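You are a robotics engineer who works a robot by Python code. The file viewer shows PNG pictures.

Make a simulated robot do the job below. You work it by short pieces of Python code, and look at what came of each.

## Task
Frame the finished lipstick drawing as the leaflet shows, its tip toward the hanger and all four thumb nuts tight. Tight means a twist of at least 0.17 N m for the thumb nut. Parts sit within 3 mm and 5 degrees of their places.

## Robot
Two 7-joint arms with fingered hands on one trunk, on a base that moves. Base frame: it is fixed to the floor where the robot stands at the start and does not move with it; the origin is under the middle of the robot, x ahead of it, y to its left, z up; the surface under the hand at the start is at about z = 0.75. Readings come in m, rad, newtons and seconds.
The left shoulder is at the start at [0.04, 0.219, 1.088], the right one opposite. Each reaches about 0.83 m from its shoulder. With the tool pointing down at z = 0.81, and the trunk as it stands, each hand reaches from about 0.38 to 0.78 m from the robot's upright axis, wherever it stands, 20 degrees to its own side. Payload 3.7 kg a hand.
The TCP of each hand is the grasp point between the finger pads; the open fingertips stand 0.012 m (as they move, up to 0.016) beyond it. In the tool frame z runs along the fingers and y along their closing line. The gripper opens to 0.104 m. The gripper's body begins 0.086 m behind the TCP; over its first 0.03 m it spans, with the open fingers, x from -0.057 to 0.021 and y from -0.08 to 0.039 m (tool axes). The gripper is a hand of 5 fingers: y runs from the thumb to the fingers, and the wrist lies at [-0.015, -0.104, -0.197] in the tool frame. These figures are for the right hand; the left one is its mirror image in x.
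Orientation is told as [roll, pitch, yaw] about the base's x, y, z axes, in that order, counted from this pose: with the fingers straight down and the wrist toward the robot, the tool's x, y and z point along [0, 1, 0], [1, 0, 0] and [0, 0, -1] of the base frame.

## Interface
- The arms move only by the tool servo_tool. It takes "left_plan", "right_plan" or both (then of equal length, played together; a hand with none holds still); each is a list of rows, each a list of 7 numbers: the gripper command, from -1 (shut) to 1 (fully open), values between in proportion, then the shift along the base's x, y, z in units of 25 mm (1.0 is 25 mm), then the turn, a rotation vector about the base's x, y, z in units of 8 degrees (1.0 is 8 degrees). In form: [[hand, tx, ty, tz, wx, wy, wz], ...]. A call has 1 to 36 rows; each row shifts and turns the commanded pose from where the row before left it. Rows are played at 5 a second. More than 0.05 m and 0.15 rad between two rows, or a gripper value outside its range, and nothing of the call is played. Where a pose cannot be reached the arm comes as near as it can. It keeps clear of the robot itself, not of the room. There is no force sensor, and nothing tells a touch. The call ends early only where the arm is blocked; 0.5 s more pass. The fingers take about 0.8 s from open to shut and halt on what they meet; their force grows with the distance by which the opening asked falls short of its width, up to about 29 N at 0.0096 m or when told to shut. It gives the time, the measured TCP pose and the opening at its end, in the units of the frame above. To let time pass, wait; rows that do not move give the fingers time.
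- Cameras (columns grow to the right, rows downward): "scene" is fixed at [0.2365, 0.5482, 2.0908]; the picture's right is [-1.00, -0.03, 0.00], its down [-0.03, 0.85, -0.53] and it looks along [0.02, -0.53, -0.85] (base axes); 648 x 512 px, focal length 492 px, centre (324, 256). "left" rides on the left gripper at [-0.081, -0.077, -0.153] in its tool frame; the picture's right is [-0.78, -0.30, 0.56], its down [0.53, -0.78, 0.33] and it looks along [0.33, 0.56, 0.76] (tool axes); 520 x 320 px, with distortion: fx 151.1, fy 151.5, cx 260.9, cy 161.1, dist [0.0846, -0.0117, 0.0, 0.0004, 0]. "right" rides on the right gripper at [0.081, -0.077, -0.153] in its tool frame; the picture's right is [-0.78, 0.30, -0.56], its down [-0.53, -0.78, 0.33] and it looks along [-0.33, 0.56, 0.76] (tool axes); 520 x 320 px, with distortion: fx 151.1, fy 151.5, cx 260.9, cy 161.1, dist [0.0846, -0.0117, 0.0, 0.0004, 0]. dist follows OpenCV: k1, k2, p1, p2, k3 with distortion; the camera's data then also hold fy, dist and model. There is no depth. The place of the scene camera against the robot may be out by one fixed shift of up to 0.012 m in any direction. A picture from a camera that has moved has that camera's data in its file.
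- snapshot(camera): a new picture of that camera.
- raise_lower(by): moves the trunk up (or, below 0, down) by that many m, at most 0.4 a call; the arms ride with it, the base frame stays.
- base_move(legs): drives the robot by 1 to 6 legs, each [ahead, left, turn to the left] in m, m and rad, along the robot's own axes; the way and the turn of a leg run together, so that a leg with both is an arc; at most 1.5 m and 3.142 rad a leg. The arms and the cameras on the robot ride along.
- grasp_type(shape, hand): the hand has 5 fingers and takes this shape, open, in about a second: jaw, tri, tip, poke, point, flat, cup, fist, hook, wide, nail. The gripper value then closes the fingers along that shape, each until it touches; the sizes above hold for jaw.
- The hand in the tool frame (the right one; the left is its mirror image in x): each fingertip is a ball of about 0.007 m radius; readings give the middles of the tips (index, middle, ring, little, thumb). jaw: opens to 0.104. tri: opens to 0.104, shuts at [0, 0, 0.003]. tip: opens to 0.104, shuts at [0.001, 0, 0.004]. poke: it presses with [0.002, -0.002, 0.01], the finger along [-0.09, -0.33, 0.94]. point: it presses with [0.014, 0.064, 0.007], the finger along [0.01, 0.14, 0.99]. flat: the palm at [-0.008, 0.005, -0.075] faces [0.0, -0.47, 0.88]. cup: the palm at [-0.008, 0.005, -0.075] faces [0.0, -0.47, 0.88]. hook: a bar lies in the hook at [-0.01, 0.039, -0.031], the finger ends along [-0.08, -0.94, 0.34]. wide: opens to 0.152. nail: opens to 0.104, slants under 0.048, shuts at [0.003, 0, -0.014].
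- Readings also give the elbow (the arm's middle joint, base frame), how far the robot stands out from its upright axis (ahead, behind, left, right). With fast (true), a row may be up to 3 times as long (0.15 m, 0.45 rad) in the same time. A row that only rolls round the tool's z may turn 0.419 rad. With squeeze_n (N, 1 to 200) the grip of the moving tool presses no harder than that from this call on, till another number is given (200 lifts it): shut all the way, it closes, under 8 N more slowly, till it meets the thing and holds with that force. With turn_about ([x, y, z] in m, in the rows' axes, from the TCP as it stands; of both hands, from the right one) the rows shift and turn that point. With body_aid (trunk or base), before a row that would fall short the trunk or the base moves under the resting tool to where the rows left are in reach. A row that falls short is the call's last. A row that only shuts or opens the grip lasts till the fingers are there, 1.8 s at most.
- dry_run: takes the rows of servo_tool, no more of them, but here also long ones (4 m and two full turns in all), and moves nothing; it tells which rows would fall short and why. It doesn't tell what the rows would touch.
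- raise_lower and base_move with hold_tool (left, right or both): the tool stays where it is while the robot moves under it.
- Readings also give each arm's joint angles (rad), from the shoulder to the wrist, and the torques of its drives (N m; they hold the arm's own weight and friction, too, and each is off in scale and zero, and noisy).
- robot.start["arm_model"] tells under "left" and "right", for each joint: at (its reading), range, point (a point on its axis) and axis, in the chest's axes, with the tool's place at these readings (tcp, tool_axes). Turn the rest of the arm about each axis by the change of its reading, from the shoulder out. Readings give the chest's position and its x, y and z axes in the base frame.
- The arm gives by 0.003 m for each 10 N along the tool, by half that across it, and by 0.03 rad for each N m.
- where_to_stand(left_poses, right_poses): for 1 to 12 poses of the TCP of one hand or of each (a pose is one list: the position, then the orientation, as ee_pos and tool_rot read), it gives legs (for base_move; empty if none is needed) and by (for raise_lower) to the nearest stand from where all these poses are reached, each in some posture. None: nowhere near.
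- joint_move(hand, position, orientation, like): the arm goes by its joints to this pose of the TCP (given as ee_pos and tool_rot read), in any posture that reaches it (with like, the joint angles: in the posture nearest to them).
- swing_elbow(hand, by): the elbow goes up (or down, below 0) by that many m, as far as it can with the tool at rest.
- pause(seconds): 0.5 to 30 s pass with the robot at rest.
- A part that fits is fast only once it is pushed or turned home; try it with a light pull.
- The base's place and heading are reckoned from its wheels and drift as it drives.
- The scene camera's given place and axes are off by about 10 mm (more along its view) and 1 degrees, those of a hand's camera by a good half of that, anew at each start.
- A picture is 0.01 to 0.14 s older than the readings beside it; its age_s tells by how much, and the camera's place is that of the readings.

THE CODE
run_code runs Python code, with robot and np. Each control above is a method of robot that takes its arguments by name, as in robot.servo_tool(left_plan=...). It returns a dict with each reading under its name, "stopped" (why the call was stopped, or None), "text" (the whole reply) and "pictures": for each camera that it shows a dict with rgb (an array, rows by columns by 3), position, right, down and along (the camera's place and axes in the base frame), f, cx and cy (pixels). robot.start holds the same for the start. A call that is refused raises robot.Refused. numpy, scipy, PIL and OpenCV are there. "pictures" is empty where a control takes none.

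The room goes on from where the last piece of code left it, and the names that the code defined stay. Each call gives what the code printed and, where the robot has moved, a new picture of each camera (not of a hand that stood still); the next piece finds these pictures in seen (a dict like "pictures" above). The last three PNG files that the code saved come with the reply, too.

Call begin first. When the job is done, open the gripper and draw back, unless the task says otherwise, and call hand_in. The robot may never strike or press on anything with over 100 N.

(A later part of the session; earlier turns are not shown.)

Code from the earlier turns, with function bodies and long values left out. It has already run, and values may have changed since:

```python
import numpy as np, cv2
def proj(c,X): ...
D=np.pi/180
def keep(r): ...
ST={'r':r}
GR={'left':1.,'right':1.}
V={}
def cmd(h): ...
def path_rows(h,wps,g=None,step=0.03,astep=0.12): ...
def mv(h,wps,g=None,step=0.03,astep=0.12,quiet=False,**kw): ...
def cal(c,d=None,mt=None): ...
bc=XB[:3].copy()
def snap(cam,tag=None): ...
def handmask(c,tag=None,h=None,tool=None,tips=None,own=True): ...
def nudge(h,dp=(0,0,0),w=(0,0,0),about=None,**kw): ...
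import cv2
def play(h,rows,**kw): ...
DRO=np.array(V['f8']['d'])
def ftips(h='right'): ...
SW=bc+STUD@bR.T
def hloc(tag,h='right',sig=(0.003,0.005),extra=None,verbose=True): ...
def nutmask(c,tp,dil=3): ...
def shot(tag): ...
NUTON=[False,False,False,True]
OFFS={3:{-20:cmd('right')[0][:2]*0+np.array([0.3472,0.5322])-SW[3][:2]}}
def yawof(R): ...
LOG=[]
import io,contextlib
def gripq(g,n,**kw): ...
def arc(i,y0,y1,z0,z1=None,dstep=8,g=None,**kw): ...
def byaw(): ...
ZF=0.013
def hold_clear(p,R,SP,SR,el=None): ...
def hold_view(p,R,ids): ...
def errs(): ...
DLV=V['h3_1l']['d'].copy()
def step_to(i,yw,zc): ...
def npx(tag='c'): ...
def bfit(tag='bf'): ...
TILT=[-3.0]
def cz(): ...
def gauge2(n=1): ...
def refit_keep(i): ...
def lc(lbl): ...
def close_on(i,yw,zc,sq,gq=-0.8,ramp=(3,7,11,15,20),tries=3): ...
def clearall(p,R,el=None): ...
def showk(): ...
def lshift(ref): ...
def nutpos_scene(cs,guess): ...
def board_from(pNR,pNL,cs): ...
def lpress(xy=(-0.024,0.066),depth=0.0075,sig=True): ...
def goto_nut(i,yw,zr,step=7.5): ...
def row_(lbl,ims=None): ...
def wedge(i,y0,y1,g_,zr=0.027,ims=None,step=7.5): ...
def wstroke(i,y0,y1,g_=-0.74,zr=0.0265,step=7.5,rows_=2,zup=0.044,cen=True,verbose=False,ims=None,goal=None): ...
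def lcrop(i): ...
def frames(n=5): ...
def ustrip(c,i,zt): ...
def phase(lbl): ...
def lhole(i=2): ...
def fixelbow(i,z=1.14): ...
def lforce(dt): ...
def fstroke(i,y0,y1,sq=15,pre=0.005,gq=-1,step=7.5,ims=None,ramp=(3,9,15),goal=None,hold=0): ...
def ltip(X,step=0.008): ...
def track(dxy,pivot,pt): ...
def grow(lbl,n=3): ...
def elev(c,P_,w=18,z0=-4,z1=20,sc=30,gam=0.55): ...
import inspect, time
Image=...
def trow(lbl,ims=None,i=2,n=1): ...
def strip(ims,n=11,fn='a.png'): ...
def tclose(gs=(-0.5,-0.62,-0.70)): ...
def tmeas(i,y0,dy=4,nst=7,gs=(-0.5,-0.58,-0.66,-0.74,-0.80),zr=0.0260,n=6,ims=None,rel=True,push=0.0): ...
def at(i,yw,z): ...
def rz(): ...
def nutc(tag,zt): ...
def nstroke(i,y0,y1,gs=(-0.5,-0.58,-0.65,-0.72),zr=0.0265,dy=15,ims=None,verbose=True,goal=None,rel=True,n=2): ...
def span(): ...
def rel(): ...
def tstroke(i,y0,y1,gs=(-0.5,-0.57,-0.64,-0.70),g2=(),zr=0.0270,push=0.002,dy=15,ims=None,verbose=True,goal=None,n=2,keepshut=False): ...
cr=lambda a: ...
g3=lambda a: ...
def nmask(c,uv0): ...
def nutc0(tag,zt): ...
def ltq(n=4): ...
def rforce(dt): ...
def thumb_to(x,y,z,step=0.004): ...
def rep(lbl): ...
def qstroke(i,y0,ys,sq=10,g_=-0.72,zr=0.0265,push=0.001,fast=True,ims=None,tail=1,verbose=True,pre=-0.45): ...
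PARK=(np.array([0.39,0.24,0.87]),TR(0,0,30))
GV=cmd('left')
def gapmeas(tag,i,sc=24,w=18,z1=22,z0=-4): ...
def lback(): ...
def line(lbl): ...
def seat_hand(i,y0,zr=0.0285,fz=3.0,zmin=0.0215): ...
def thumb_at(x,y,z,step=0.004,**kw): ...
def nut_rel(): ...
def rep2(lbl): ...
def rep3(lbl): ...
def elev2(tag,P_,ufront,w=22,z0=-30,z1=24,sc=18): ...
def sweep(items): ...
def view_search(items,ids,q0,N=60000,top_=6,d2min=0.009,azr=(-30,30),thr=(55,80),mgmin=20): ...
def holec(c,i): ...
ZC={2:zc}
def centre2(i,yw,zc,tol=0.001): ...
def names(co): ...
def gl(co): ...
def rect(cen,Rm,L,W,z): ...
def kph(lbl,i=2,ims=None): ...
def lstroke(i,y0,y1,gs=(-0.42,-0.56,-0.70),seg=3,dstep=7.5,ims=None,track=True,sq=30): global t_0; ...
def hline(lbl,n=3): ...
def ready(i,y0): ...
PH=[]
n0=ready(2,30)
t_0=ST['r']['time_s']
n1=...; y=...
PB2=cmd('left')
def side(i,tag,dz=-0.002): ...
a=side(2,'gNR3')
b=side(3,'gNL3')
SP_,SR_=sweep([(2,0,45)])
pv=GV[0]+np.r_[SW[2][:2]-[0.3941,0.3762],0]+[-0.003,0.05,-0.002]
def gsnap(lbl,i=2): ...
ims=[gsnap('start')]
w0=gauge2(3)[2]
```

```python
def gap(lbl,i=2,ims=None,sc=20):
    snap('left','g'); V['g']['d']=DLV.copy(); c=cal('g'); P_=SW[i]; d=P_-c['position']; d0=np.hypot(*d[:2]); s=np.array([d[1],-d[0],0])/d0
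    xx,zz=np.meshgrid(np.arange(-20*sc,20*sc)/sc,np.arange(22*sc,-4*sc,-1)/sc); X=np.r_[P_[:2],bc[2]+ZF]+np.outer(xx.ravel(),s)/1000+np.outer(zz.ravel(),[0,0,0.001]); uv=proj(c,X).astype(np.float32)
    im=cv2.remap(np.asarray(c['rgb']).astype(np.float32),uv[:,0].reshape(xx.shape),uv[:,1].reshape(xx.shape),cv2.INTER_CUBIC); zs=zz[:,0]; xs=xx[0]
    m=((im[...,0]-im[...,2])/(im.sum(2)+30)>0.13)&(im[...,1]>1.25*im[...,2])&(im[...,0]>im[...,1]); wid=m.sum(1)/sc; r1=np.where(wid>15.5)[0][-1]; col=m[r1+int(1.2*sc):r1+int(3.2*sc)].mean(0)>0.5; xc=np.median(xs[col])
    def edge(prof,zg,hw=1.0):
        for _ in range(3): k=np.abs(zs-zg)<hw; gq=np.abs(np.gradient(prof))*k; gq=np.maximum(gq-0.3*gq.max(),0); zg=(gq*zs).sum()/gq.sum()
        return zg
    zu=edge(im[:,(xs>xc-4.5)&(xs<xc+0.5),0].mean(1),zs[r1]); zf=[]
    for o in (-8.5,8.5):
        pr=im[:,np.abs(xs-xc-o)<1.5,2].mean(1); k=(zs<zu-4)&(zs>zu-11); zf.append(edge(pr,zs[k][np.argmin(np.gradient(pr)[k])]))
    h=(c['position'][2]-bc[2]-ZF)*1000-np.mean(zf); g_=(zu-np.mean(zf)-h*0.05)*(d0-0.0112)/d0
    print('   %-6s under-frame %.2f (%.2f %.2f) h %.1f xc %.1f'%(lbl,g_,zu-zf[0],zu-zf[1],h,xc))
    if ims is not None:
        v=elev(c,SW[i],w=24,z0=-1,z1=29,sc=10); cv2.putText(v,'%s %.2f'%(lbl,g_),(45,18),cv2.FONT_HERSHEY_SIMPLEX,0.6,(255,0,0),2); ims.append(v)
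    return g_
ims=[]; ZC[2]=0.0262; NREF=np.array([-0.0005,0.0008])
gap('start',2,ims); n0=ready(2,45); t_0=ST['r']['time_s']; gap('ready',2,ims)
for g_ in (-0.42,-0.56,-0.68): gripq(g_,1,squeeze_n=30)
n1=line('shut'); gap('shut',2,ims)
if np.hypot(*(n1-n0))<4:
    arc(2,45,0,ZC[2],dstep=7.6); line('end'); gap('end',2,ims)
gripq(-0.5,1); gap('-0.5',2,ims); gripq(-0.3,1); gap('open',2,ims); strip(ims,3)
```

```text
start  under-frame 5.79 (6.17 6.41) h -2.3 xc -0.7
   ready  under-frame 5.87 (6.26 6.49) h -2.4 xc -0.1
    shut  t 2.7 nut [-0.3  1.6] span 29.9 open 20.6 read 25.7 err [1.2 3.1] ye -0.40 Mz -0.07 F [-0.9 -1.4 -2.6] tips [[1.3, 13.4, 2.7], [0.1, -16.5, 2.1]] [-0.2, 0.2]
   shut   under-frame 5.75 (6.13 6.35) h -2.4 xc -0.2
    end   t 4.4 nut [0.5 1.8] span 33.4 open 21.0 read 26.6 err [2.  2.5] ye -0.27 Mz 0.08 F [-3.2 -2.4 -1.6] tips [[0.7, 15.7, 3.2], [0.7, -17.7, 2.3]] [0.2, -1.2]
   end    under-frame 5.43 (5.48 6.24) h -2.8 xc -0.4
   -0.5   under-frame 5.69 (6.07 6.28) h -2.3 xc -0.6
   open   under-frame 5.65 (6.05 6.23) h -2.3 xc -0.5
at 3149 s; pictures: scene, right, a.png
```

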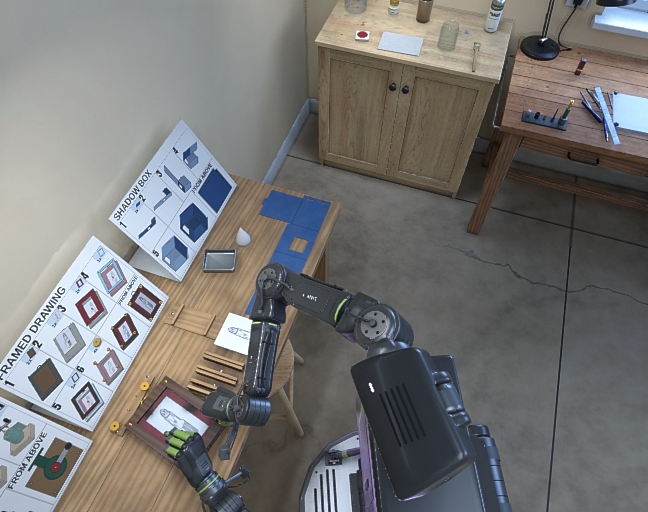

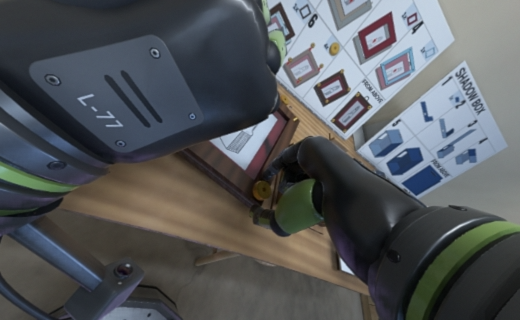

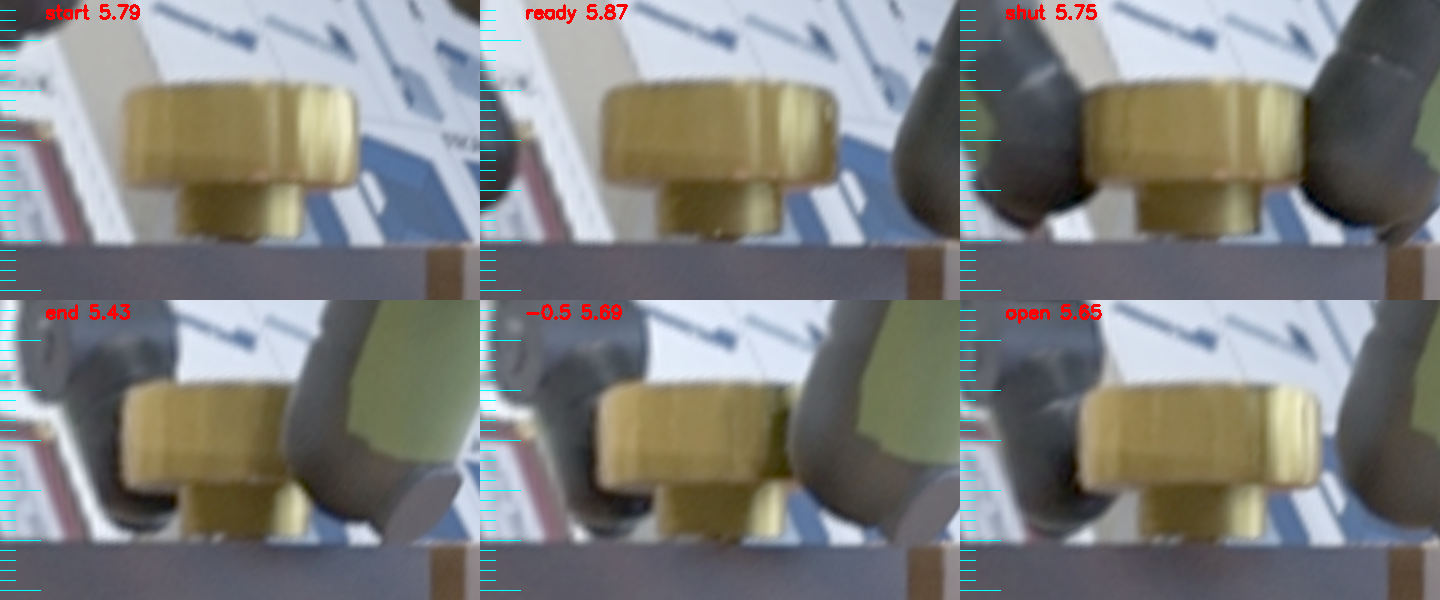

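```python
TILT[0]=0.0
def gstroke(i,y0,y1,gs=(-0.42,-0.56,-0.68),ims=None,dstep=7.6):
    global t_0
    n0=ready(i,y0); t_0=ST['r']['time_s']
    for g_ in gs: gripq(g_,1,squeeze_n=30)
    n1=line('shut'); why='end'; mz=0
    if np.hypot(*(n1-n0))<4 and rz()<0.030:
        arc(i,y0,y1,ZC[i],dstep=dstep); n1=line('end'); F=ftips()*1000; mz=gauge2()[5]
        if ims is not None: gap('end',i,ims)
        if np.hypot(*(n1-n0))>4 or rz()>0.030: why='drift'
    else: why='badgrip'
    gripq(-0.5,1); gripq(-0.3,1); g_=gap('open',i,ims); return why,g_,mz
ims=[]; GP=[5.67]
for k in range(5):
    why,g_,mz=gstroke(2,45,0,ims=ims); GP.append(g_)
    if why!='end' or g_>GP[-2]+0.1 or g_<4.95: break
print(why,np.round(GP,2)); strip(ims,4)
```

```text
shut  t 2.9 nut [1.5 0.7] span 30.5 open 22.0 read 27.6 err [2.7 0.6] ye -0.18 Mz -0.07 F [ 0.4  0.4 -2.7] tips [[4.0, 13.9, 3.0], [0.2, -16.6, 2.7]] [0.1, 0.5]
    end   t 4.6 nut [1.6 1.9] span 32.1 open 21.7 read 28.2 err [1.9 1.5] ye -0.27 Mz -0.01 F [-2.  -2.3 -0.2] tips [[0.2, 16.5, 2.7], [1.3, -15.6, 3.4]] [-0.2, -0.1]
   end    under-frame 5.25 (5.22 6.10) h -2.8 xc -0.3
   open   under-frame 5.58 (5.96 6.16) h -2.3 xc -0.5
    shut  t 2.5 nut [-0.3  0.3] span 31.2 open 21.3 read 29.5 err [1.7 2.7] ye -0.29 Mz -0.10 F [-1.3  0.6 -1.6] tips [[2.7, 13.8, 2.8], [1.0, -17.4, 1.1]] [0.0, -0.0]
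    end   t 4.3 nut [-2.4  2.9] span 31.7 open 19.0 read 28.4 err [3.7 2.4] ye -0.44 Mz 0.02 F [-3.  -3.   2.2] tips [[-0.2, 15.4, 3.9], [1.0, -16.3, 3.0]] [1.5, -3.8]
   end    under-frame 5.28 (5.59 5.85) h -2.3 xc 0.1
   open   under-frame 5.37 (5.71 5.95) h -2.2 xc -0.3
drift [5.67 5.58 5.37]
at 3167 s; pictures: scene, a.png
```

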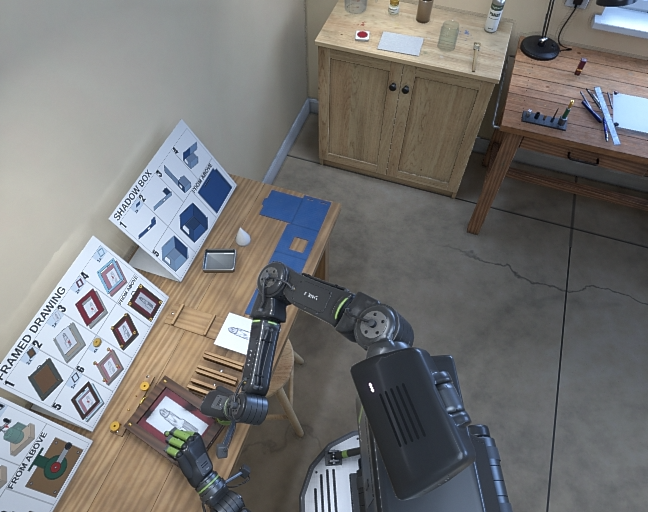

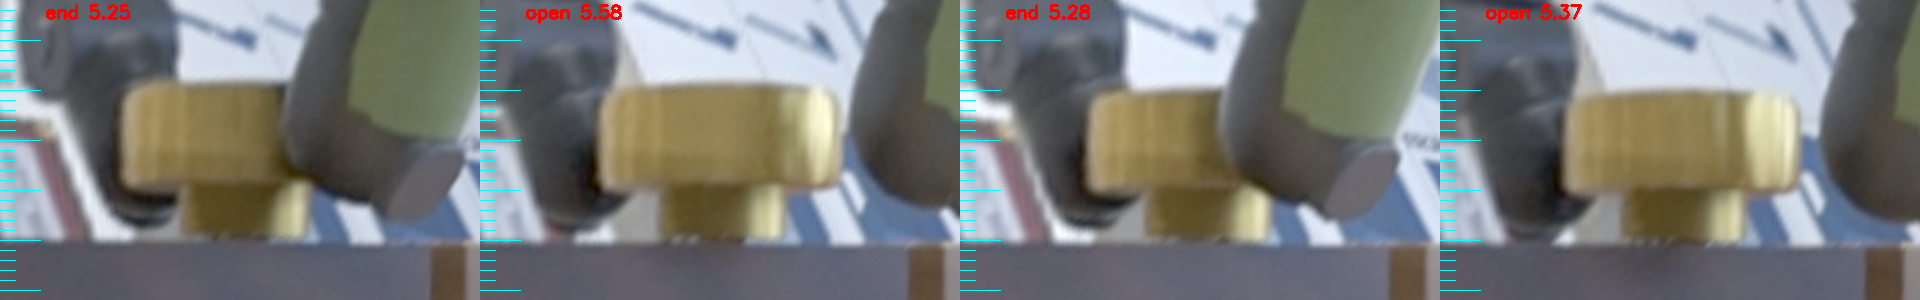

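```python
ZC[2]=0.0252; ims=[]
for k in range(6):
    why,g_,mz=gstroke(2,45,0,ims=ims); GP.append(g_)
    if why!='end' or g_>GP[-2]+0.12 or mz>0.15: break
print(why,np.round(GP,2)); strip(ims,4)
```

```text
shut  t 3.1 nut [6.4 1.8] span 28.3 open 19.0 read 25.7 err [3.4 0.9] ye -0.29 Mz -0.01 F [ 2.  -1.7 -1.8] tips [[-0.1, 14.2, 2.7], [0.2, -14.1, 1.4]] [-3.9, 8.1]
   open   under-frame 5.62 (6.01 6.18) h -2.3 xc -1.5
badgrip [5.67 5.58 5.37 5.62]
at 3177 s; pictures: scene, right, a.png
```

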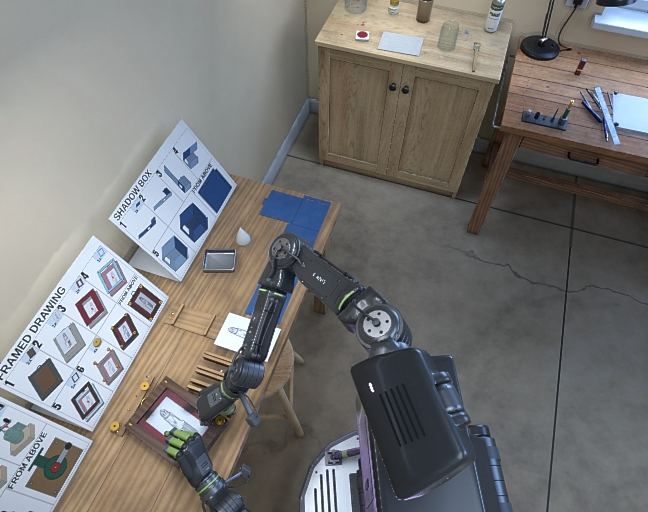

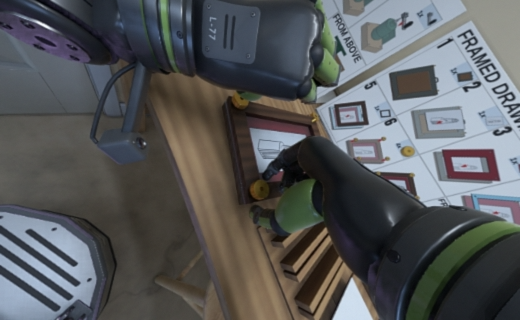

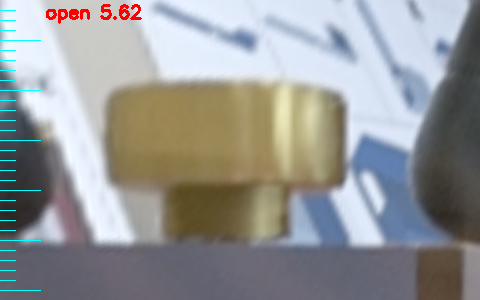

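```python
mv('right',[at(2,45,0.05)],step=0.006,quiet=True); old=SW[2].copy(); bfit(); bfit()
m_=np.mean(list(OFFS[2].values()),0)
for kk in OFFS[2]: OFFS[2][kk]=OFFS[2][kk]-m_+np.array([0.001,-0.004])
TILT[0]=-1.0
def ztrue(tag='h'):
    shot(tag); V[tag]['d']=DRO.copy(); V[tag+'l']['d']=DLV.copy(); c=cal(tag); m=handmask(c,tag+'l','left',cal(tag+'l')['tool'])
    for k in range(4): m=m|nutmask(c,SW[k]+[0,0,0.025],7)*NUTON[k]
    with contextlib.redirect_stdout(io.StringIO()):
        c=hloc(tag,'right',sig=(0.004,0.003),extra=m); c=hloc(tag,'right',sig=(0.002,0.002),extra=m)
    return c['tool'][0][2]-bc[2]
ZC[2]=0.029; ready(2,45); ims=[]; t1=time.time()
for z in (0.029,0.0275,0.030,0.027,0.0285,0.026):
    step_to(2,45,z+0.003); arc(2,45,37.5,z+0.003); step_to(2,45,z); zt=ztrue(); snap('left','g'); V['g']['d']=DLV.copy()
    v=elev(cal('g'),SW[2],w=36,z0=-1,z1=22,sc=10); cv2.putText(v,'c%.1f r%.1f h%.1f'%(z*1000,rz()*1000,zt*1000),(45,18),cv2.FONT_HERSHEY_SIMPLEX,0.6,(255,0,0),2); ims.append(v); print(z,rz(),zt,cz())
print(time.time()-t1); strip(ims,2)
```

```text
   board [489.5 451.5] yaw -10.08 n [23] med 0.07
   studs moved [[-0.9, 0.6], [-2.0, 0.7], [-1.7, 2.3], [-0.6, 2.1]]
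   board [489.5 451.5] yaw -10.08 n [23] med 0.07
   studs moved [[0.0, -0.0], [0.0, -0.0], [0.0, -0.0], [0.0, -0.0]]
0.029 0.030471427571245102 0.029169089647753887 1180.3
0.0275 0.028071427571245144 0.029586241517561396 1180.3
0.03 0.031271427571245125 0.03178070701379976 1181.8
0.027 0.02757142757124509 0.028067201256613106 1181.8
0.0285 0.030371427571245113 0.030809709870316282 1180.4
0.026 0.02617142757124513 0.027060556133895464 1183.8
29.455716371536255
at 3192 s; pictures: scene, right, a.png
```

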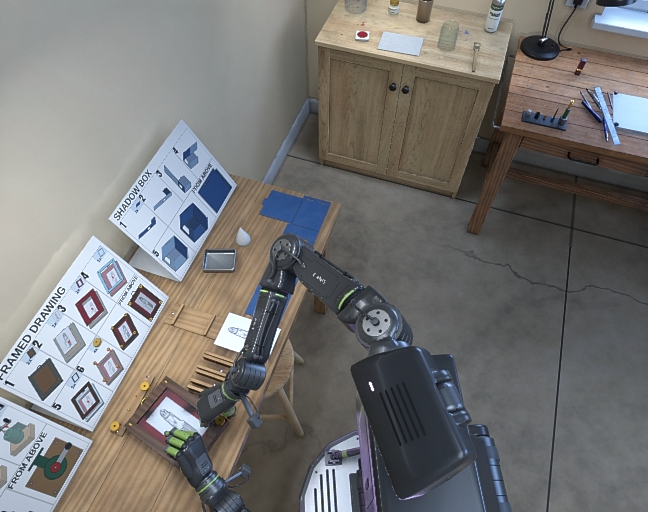

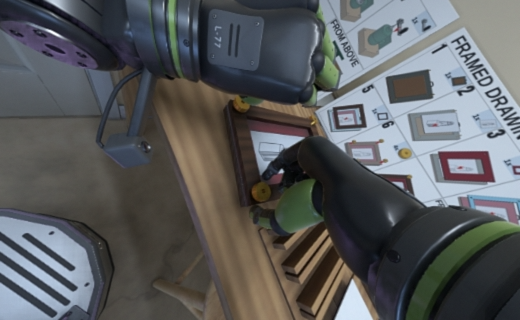

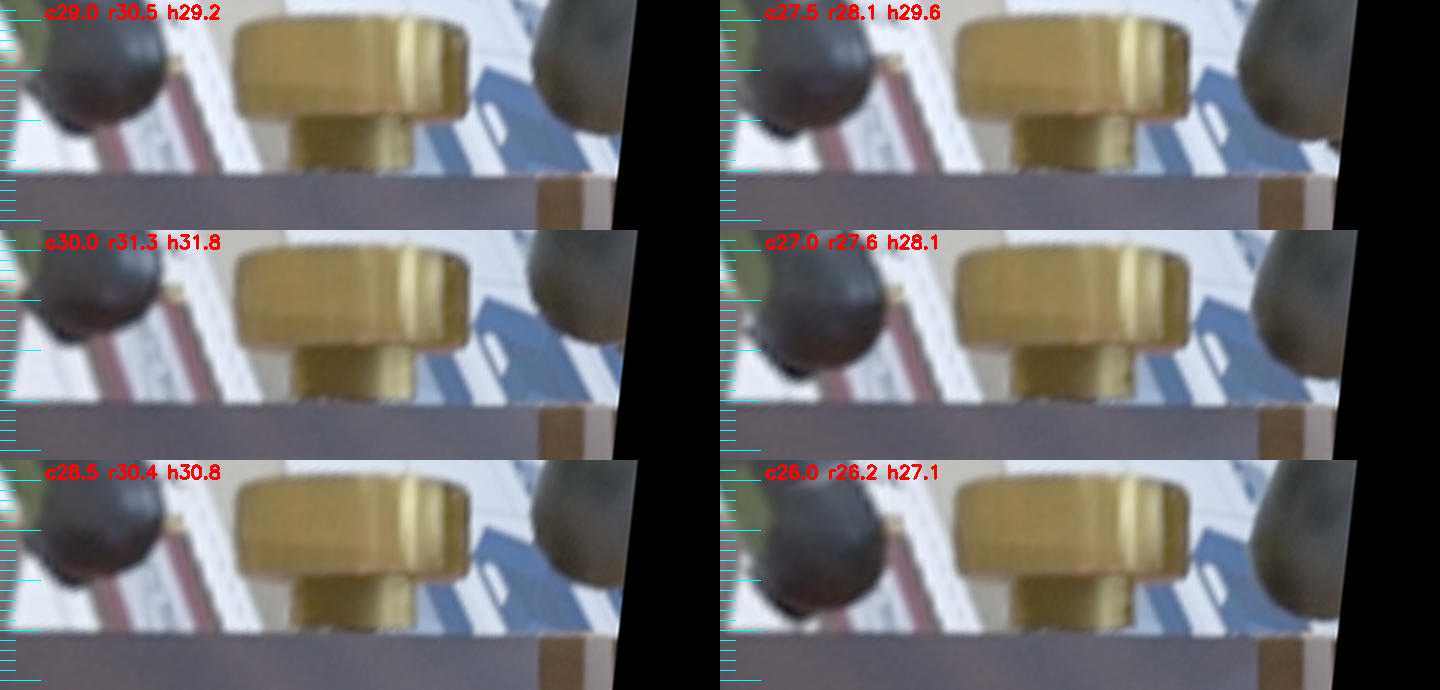

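```python
ZC[2]=0.0270; ims=[]; GP=[gap('now')]
for k in range(6):
    why,g_,mz=gstroke(2,45,0,ims=ims); GP.append(g_)
    if why!='end' or g_>GP[-2]+0.15 or mz>0.16: break
print(why,np.round(GP,2)); strip(ims,4)
```

```text
now    under-frame 5.47 (5.84 6.05) h -2.3 xc -0.9
    shut  t 3.5 nut [1.  0.1] span 33.1 open 19.2 read 27.2 err [0.2 2.6] ye 0.00 Mz 0.03 F [-0.6  0.1 -2.1] tips [[0.0, 15.3, 4.1], [0.2, -17.8, 2.9]] [0.1, 0.2]
    end   t 5.2 nut [ 2.8 -0. ] span 33.2 open 17.5 read 27.8 err [2.4 0.8] ye -0.39 Mz -0.05 F [0.6 0.1 1.5] tips [[0.7, 15.4, 3.9], [-1.1, -17.8, 1.4]] [0.3, -0.6]
   end    under-frame 5.35 (5.65 5.97) h -2.4 xc -1.4
   open   under-frame 5.43 (5.82 6.00) h -2.2 xc -1.4
    shut  t 2.7 nut [1.6 0.5] span 33.8 open 20.0 read 29.5 err [2.2 2.2] ye -0.06 Mz -0.09 F [-0.4 -1.  -4. ] tips [[2.1, 15.3, 2.9], [-0.1, -18.5, 3.0]] [0.0, 0.4]
    end   t 4.3 nut [3.5 0.9] span 33.0 open 18.2 read 29.0 err [2.1 1.9] ye -0.33 Mz 0.02 F [-1.9 -1.2  0.1] tips [[0.1, 16.4, 4.0], [0.5, -16.6, 2.7]] [0.0, -0.5]
   end    under-frame 5.31 (5.65 5.88) h -2.4 xc -0.3
   open   under-frame 5.31 (5.69 5.87) h -2.3 xc -0.5
    shut  t 2.5 nut [1.6 0.6] span 31.2 open 21.2 read 28.1 err [1.7 2.5] ye -0.29 Mz 0.01 F [-0.2  1.2 -1.8] tips [[1.0, 14.4, 2.5], [0.3, -16.8, 3.0]] [0.1, 0.2]
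    end   t 4.2 nut [2.1 1. ] span 32.1 open 19.7 read 28.2 err [2.3 1.3] ye -0.32 Mz 0.05 F [-0.2 -0.1  1. ] tips [[1.1, 15.4, 4.0], [0.0, -16.7, 2.6]] [0.8, -0.7]
   end    under-frame 5.30 (5.67 5.86) h -2.1 xc -0.8
   open   under-frame 5.26 (5.63 5.81) h -2.3 xc -0.8
    shut  t 2.9 nut [2.  0.2] span 31.4 open 20.9 read 28.7 err [1.1 2.7] ye -0.18 Mz -0.03 F [ 0.3  1.5 -0.4] tips [[4.0, 14.5, 3.0], [-2.7, -16.9, 1.9]] [0.0, 0.1]
    end   t 5.0 nut [2.5 1. ] span 32.2 open 20.6 read 29.6 err [1.3 3.3] ye -0.16 Mz -0.07 F [-0.  -1.3 -2.4] tips [[-0.2, 16.0, 4.4], [-0.1, -16.2, 2.3]] [0.2, -1.2]
   end    under-frame 5.17 (5.50 5.72) h -2.4 xc -0.2
   open   under-frame 5.15 (5.50 5.69) h -2.2 xc -0.1
    shut  t 2.4 nut [ 2.2 -0.5] span 33.0 open 20.0 read 28.4 err [3.8 1.1] ye -0.29 Mz 0.04 F [ 0.4  0.5 -1.5] tips [[1.6, 15.4, 2.8], [-0.1, -17.6, 2.8]] [-0.0, 0.9]
    end   t 4.2 nut [2.7 0.3] span 33.4 open 20.4 read 28.9 err [2.  1.6] ye -0.50 Mz 0.05 F [-1.6 -1.6  1.5] tips [[-0.4, 16.4, 3.7], [0.5, -17.0, 1.5]] [0.0, 0.3]
   end    under-frame 5.08 (5.41 5.63) h -2.3 xc 0.0
   open   under-frame 5.07 (5.41 5.60) h -2.3 xc -0.1
    shut  t 2.5 nut [-1.   1.4] span 32.0 open 20.9 read 28.4 err [0.  4.5] ye -0.06 Mz -0.11 F [-2.6 -0.7 -2. ] tips [[-0.4, 15.0, 3.1], [-0.1, -17.0, 3.4]] [0.7, -0.6]
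    end   t 4.2 nut [0.9 2.1] span 32.4 open 21.3 read 28.4 err [3.3 0.9] ye -0.15 Mz 0.08 F [-1.6 -2.6  0. ] tips [[0.8, 17.5, 3.7], [-0.1, -14.9, 2.2]] [1.9, -4.2]
   end    under-frame 4.74 (5.02 5.25) h -2.3 xc 1.1
   open   under-frame 4.79 (5.09 5.30) h -2.2 xc 1.1
end [5.47 5.43 5.31 5.26 5.15 5.07 4.79]
at 3251 s; pictures: scene, right, a.png
```

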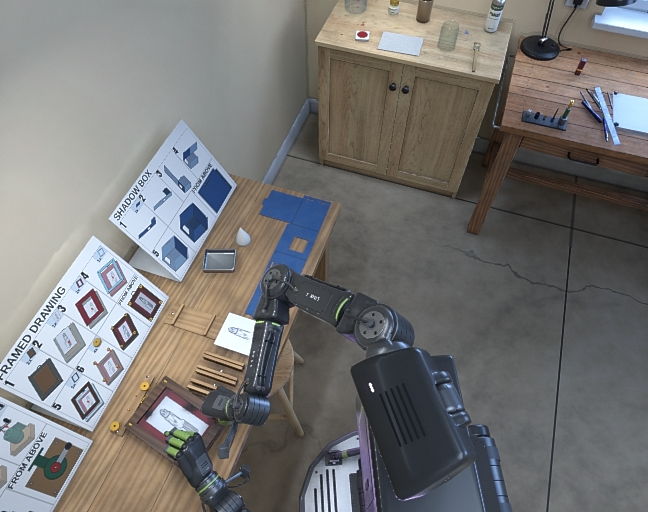

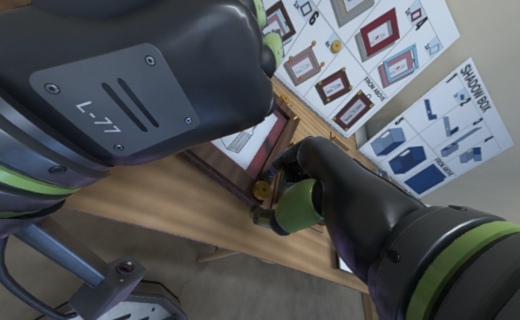

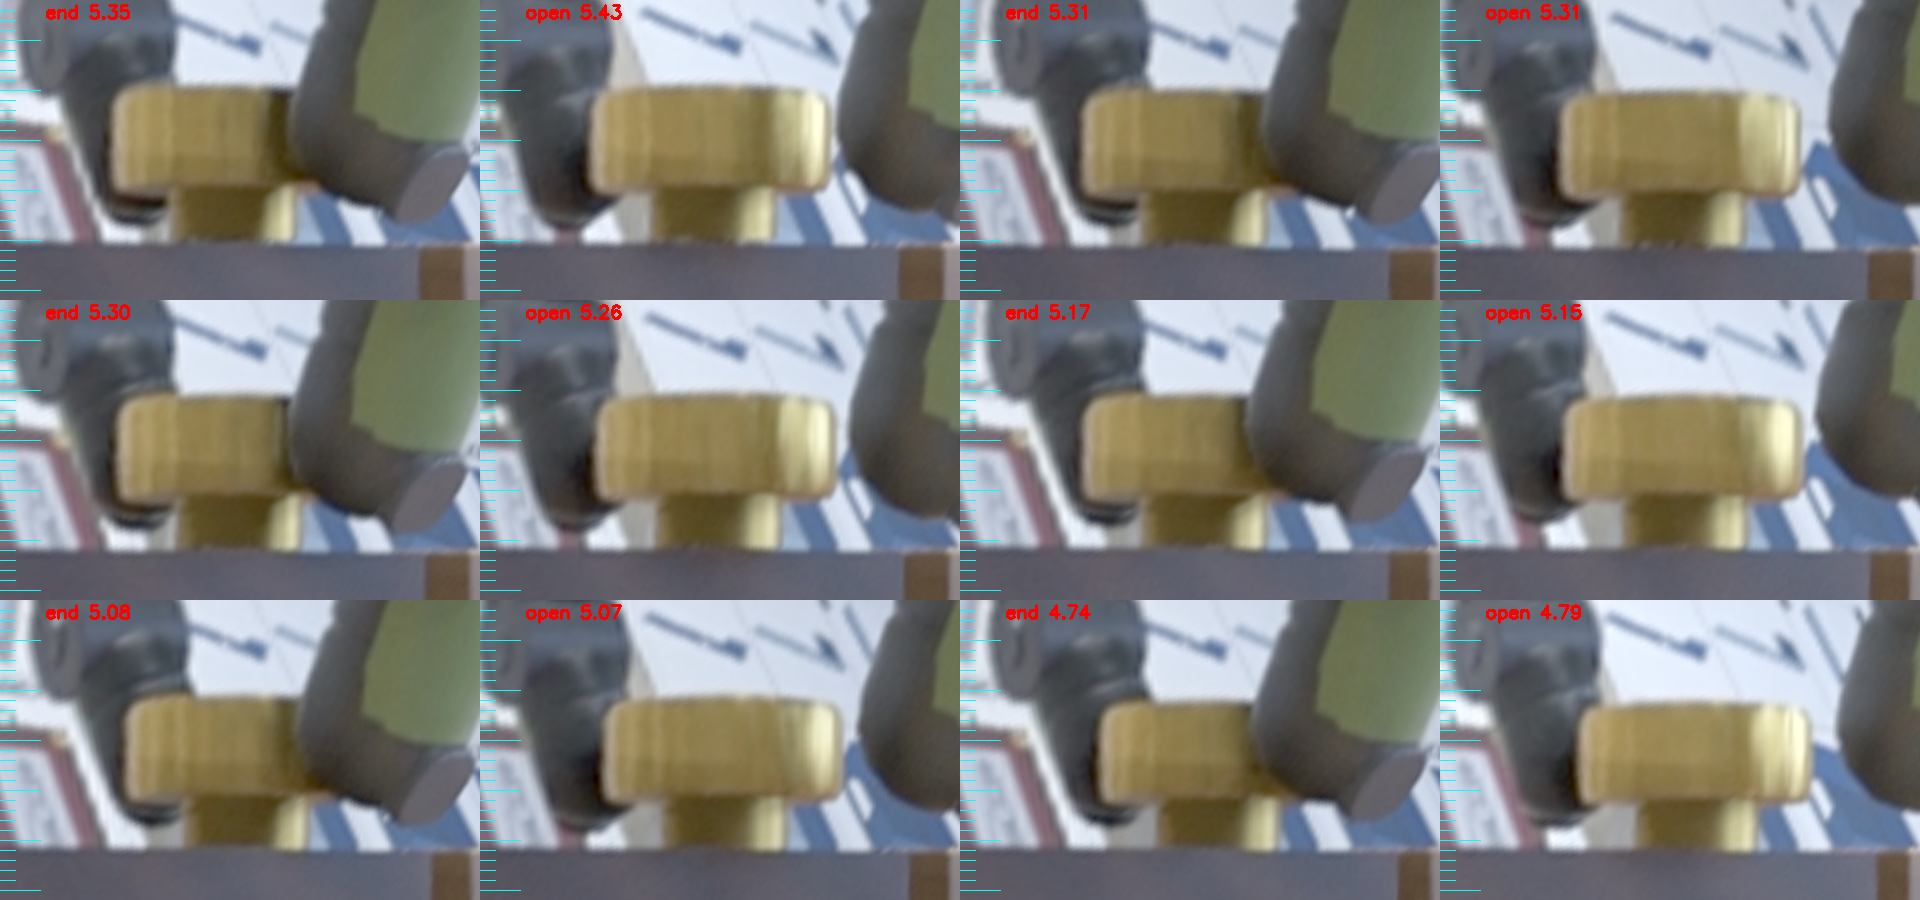

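```python
def gstroke(i,y0,y1,gs=(-0.42,-0.56,-0.68),ims=None,dstep=7.6,seg=22.5,n=2,view=True):
    global t_0
    n0=ready(i,y0); t_0=ST['r']['time_s']
    for g_ in gs: gripq(g_,1,squeeze_n=30)
    n1,_=hline('shut',1); why='end'; M=[]; y=y0; BD=[]
    if np.hypot(*(n1-n0))>4 or rz()>0.031: why='badgrip'
    while why=='end' and y>y1+0.1:
        y2=max(y-seg,y1); arc(i,y,y2,ZC[i],dstep=dstep); y=y2; F=ftips()*1000; BD.append(F[0,0]-F[4,0]); print('      bend %.1f'%BD[-1],end=''); n1,mz=hline('y%.0f'%y,n); M.append(mz)
        if ims is not None and view: gap('y%.0f'%y,i,ims)
        if np.hypot(*(n1-n0))>4.5 or rz()>0.031: why='drift'
    gripq(-0.5,1); gripq(-0.3,1); g_=gap('open',i,ims) if view else 0; return why,g_,M,BD
ims=[]
for k in range(4):
    why,g_,M,BD=gstroke(2,45,0,ims=ims); GP.append(g_)
    if why!='end' or g_>GP[-2]+0.2 or max(M)>0.12: break
print(why,np.round(GP,2)); strip(ims,3)
```

```text
shut  t 2.9 nut [-1.2  0.7] span 30.7 open 22.5 read 28.5 ye -0.12 Mz -0.09 F [-3.6 -0.6 -1.8] tips [[-0.2, 13.9, 1.7], [0.7, -16.8, 2.6]]
      bend 0.7    y22   t 4.6 nut [-2.   2.4] span 32.2 open 21.2 read 28.2 ye -0.08 Mz 0.02 F [-3.6 -1.3 -1.6] tips [[0.7, 15.4, 2.9], [1.7, -16.8, 1.9]]
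   y22    under-frame 4.63 (4.88 5.15) h -2.2 xc 2.5
      bend 1.5    y0    t 6.1 nut [-3.4  3.1] span 30.8 open 21.4 read 28.2 ye -0.32 Mz 0.00 F [-2.9 -1.8 -0.7] tips [[1.3, 16.1, 2.8], [-0.2, -14.7, 1.8]]
   y0     under-frame 4.26 (4.48 4.74) h -2.3 xc 3.6
   open   under-frame 4.45 (4.72 4.94) h -2.1 xc 3.5
drift [5.47 5.43 5.31 5.26 5.15 5.07 4.79 4.45]
at 3263 s; pictures: scene, right, a.png
```

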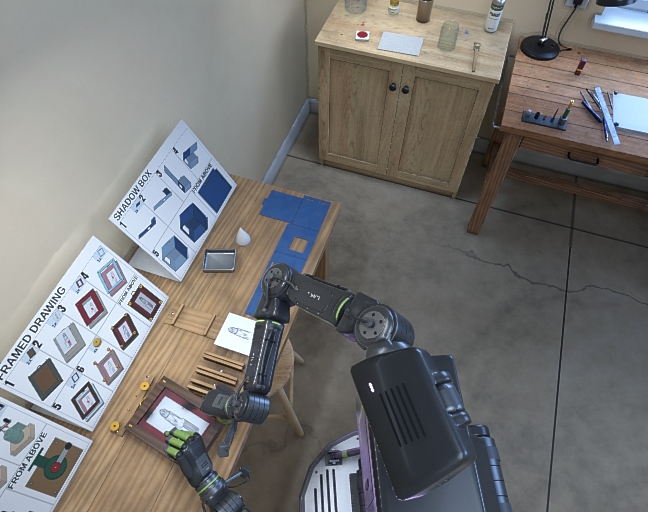

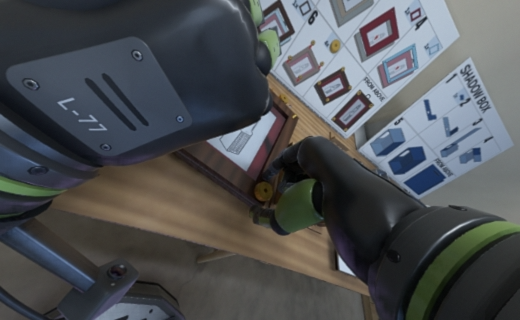

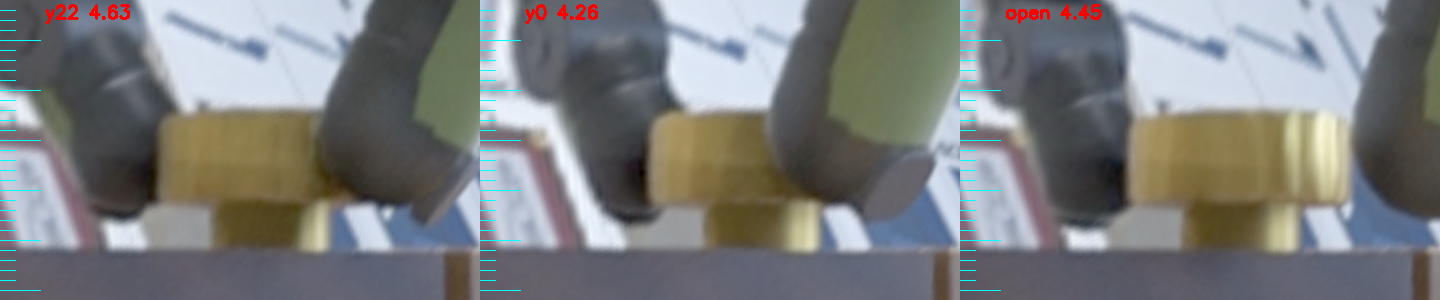

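```python
NPX=np.array([1.6,0.4])
def centre3(i,yw,zc,tol=0.0008,dz=0.0):
    for k in range(5):
        snap('right','c'); nt,n_=nutc('c',-0.002+dz); e=(cmd('right')[1]@np.r_[nt[:2]-NPX/1000,0])[:2]; assert 220<n_<420 and np.linalg.norm(e)<0.009,('lost the nut',e,n_)
        for kk in OFFS[i]: OFFS[i][kk]=OFFS[i][kk]+(0.7 if np.linalg.norm(e)>tol else 0.2)*e
        if np.linalg.norm(e)<tol: break
        step_to(i,yw,zc)
    return e
def ready(i,y0):
    zc=ZC[i]; yc=yawof(cmd('right')[1])
    if GR['right']<-0.4: rel()
    if rz()>0.038: mv('right',[at(i,yc,0.046)],step=0.006,quiet=True); centre3(i,yc,0.046,0.002,0.046-zc)
    mv('right',[at(i,yc,zc+0.004)],step=0.005,quiet=True); arc(i,yc,y0+7.5,zc+0.004); step_to(i,y0,zc); centre3(i,y0,zc); shot('ref'); return npx()[0]
with contextlib.redirect_stdout(io.StringIO()): refit_keep(2)
print(bc,byaw()/D); ims=[]; GP=[gap('now')]
for k in range(4):
    why,g_,M,BD=gstroke(2,45,0,ims=ims); GP.append(g_)
    if why!='end' or g_>GP[-2]+0.2 or max(M)>0.12: break
print(why,np.round(GP,2)); strip(ims,3)
```

```text
[0.4904 0.4476 0.7661] -6.836724943886053
   now    under-frame 4.88 (5.10 5.40) h -2.3 xc -0.8
    shut  t 3.0 nut [1.6 0.7] span 32.5 open 21.3 read 27.9 ye 0.06 Mz 0.07 F [-0.9  0.3 -1.5] tips [[0.0, 15.7, 3.5], [0.4, -16.8, 2.0]]
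      bend 1.4    y22   t 5.1 nut [2.4 1.2] span 32.2 open 21.0 read 29.4 ye -0.37 Mz 0.00 F [-2.2 -0.9 -0.5] tips [[0.3, 16.3, 3.8], [0.3, -15.9, 2.2]]
   y22    under-frame 4.88 (5.14 5.35) h -2.3 xc -0.8
      bend 0.3    y0    t 6.8 nut [1.9 1.6] span 32.8 open 20.9 read 29.0 ye -0.27 Mz -0.01 F [-2.3 -1.1  1.8] tips [[0.6, 16.9, 3.6], [0.3, -15.9, 2.2]]
   y0     under-frame 4.80 (5.05 5.28) h -2.3 xc -0.7
   open   under-frame 4.86 (5.12 5.34) h -2.3 xc -0.8
    shut  t 2.7 nut [1.5 1.6] span 31.8 open 22.7 read 28.7 ye -0.41 Mz -0.02 F [-1.  -1.9 -1.6] tips [[0.0, 16.5, 3.3], [0.4, -15.3, 2.7]]
      bend 0.9    y22   t 4.2 nut [2.7 1.8] span 30.1 open 23.0 read 29.1 ye -0.19 Mz -0.01 F [-4.1 -0.4  0. ] tips [[1.7, 15.9, 3.1], [0.8, -14.2, 2.7]]
   y22    under-frame 4.70 (4.95 5.15) h -2.3 xc -0.8
      bend 1.4    y0    t 5.8 nut [1.6 2.2] span 30.9 open 21.3 read 28.4 ye -0.38 Mz 0.01 F [-2.7 -1.7 -0.8] tips [[1.5, 15.4, 4.1], [1.2, -15.5, 2.1]]
   y0     under-frame 4.58 (4.84 4.99) h -2.3 xc -0.1
   open   under-frame 4.55 (4.86 4.93) h -2.2 xc -0.1
    shut  t 3.0 nut [2.3 1.1] span 30.9 open 21.8 read 30.3 ye -0.46 Mz -0.00 F [ 2.3 -1.6  1.9] tips [[3.9, 16.0, 4.0], [-1.2, -14.9, 2.0]]
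      bend 0.2    y22   t 4.6 nut [3.2 1.5] span 32.4 open 19.9 read 28.6 ye -0.14 Mz 0.03 F [-2.5 -3.9 -1. ] tips [[0.8, 16.9, 4.1], [0.6, -15.5, 1.8]]
   y22    under-frame 4.54 (4.86 4.90) h -2.3 xc 0.2
      bend 2.1    y0    t 6.2 nut [2.2 1.4] span 32.3 open 20.4 read 27.9 ye -0.03 Mz 0.09 F [-2.  -3.9  0.1] tips [[0.2, 16.6, 4.5], [1.6, -15.7, 1.6]]
   y0     under-frame 4.54 (4.85 4.91) h -2.3 xc 0.1
   open   under-frame 4.57 (4.90 4.93) h -2.2 xc 0.1
    shut  t 2.5 nut [2.  0.5] span 30.3 open 20.6 read 29.7 ye -0.29 Mz 0.03 F [ 0.  -0.8 -1.3] tips [[0.7, 14.9, 3.2], [-0.5, -15.4, 2.0]]
      bend 1.0    y22   t 4.1 nut [2.8 1. ] span 31.7 open 21.8 read 30.2 ye -0.25 Mz 0.04 F [-2.1 -0.6  2. ] tips [[1.9, 15.9, 2.1], [0.1, -15.8, 2.0]]
   y22    under-frame 4.49 (4.83 4.83) h -2.2 xc 0.1
      bend -0.1    y0    t 5.6 nut [2.9 1.4] span 32.5 open 20.9 read 28.7 ye -0.21 Mz 0.07 F [-2.7 -2.4  0.4] tips [[0.0, 17.4, 3.3], [0.1, -15.1, 2.1]]
   y0     under-frame 4.54 (4.85 4.90) h -2.3 xc 0.2
   open   under-frame 4.51 (4.87 4.83) h -2.2 xc 0.1
end [4.88 4.86 4.55 4.57 4.51]
at 3310 s; pictures: scene, right, a.png
```

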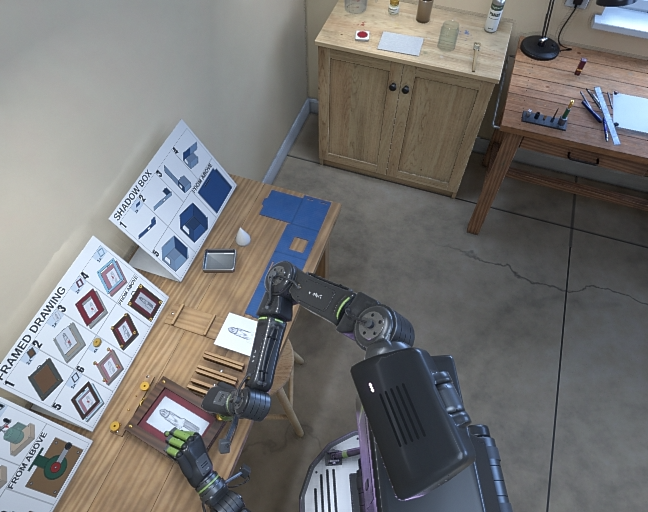

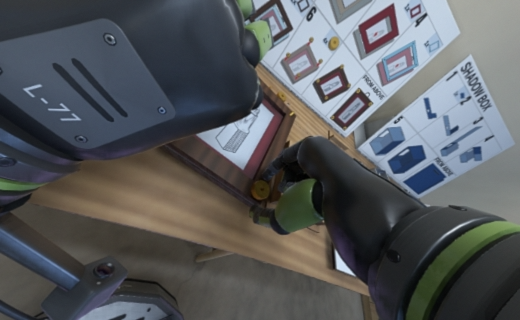

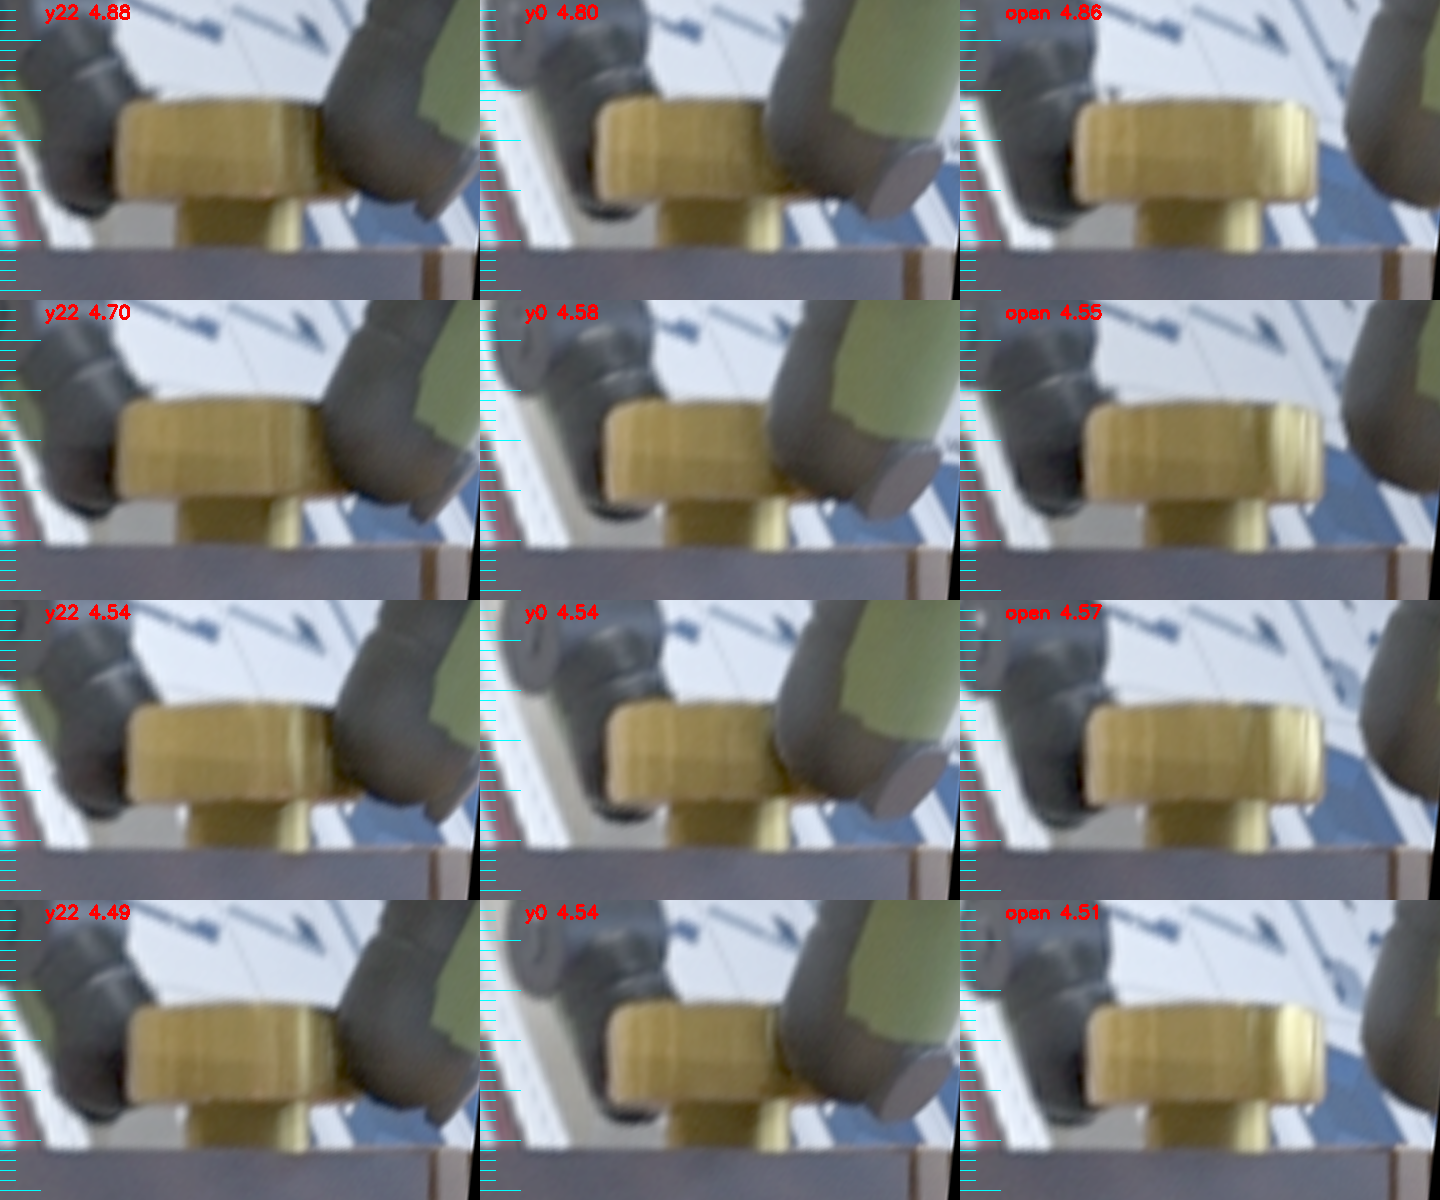

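```python
def kview(lbl,i=2):
    snap('left','g'); V['g']['d']=DLV.copy(); c=cal('g'); v=elev(c,SW[i],w=20,z0=6,z1=21,sc=24,gam=0.8); g=v.astype(float); m=((g[...,0]-g[...,2])/(g.sum(2)+30)>0.1)[int(24*4):int(24*9)].mean(0)>0.5
    xs=np.where(m)[0]; x0=int(np.median(xs)); v=np.ascontiguousarray(np.roll(v,480-x0,1)[:,140:-140]); cv2.putText(v,lbl,(5,22),cv2.FONT_HERSHEY_SIMPLEX,0.8,(255,0,0),2); return v
KV=[kview('before')]
why,g_,M,BD=gstroke(2,50,0,seg=50,n=3); KV.append(kview('slow 50'))
n0=ready(2,50); t_0=ST['r']['time_s']
for g_ in (-0.42,-0.56,-0.70): gripq(g_,1,squeeze_n=30)
n1,_=hline('shut',1)
if np.hypot(*(n1-n0))<4:
    rows=path_rows('right',[at(2,y_,ZC[2]) for y_ in (40,26,12,0)],GR['right'],0.03,0.445); play('right',rows,fast=True); hline('end',1); keep(robot.pause(seconds=0.5)); hline('rest',1)
rel(); gap('open'); KV.append(kview('quick 50')); strip(KV,1)
```

```text
shut  t 2.9 nut [1.5 2.2] span 32.9 open 21.2 read 27.2 ye -0.13 Mz -0.00 F [ 0.1 -1.6 -2.7] tips [[0.3, 17.0, 3.7], [1.2, -15.9, 3.9]]
      bend 4.8    y0    t 5.8 nut [1.3 0.8] span 31.7 open 20.2 read 27.4 ye 0.13 Mz 0.06 F [ 0.7 -0.7  1.6] tips [[1.2, 15.8, 4.4], [-0.6, -15.9, 2.8]]
   open   under-frame 4.41 (4.81 4.67) h -2.1 xc 0.6
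    shut  t 2.9 nut [2.4 1.1] span 31.8 open 21.7 read 26.9 ye -0.02 Mz -0.07 F [ 0.3 -1.4 -2.4] tips [[1.7, 16.3, 3.7], [-0.3, -15.5, 1.5]]
    end   t 4.2 nut [-0.   2.2] span 31.6 open 19.1 read 27.0 ye -0.04 Mz 0.12 F [-2.4 -4.2 -0.9] tips [[-0.4, 16.5, 3.1], [-1.1, -15.1, 2.2]]
    rest  t 4.7 nut [2.  2.8] span 31.1 open 21.5 read 28.4 ye -0.04 Mz 0.08 F [-1.  -3.1 -0.5] tips [[1.4, 17.7, 4.0], [0.7, -13.4, 1.5]]
   open   under-frame 4.40 (4.85 4.60) h -2.3 xc 2.6
at 3331 s; pictures: scene, a.png
```

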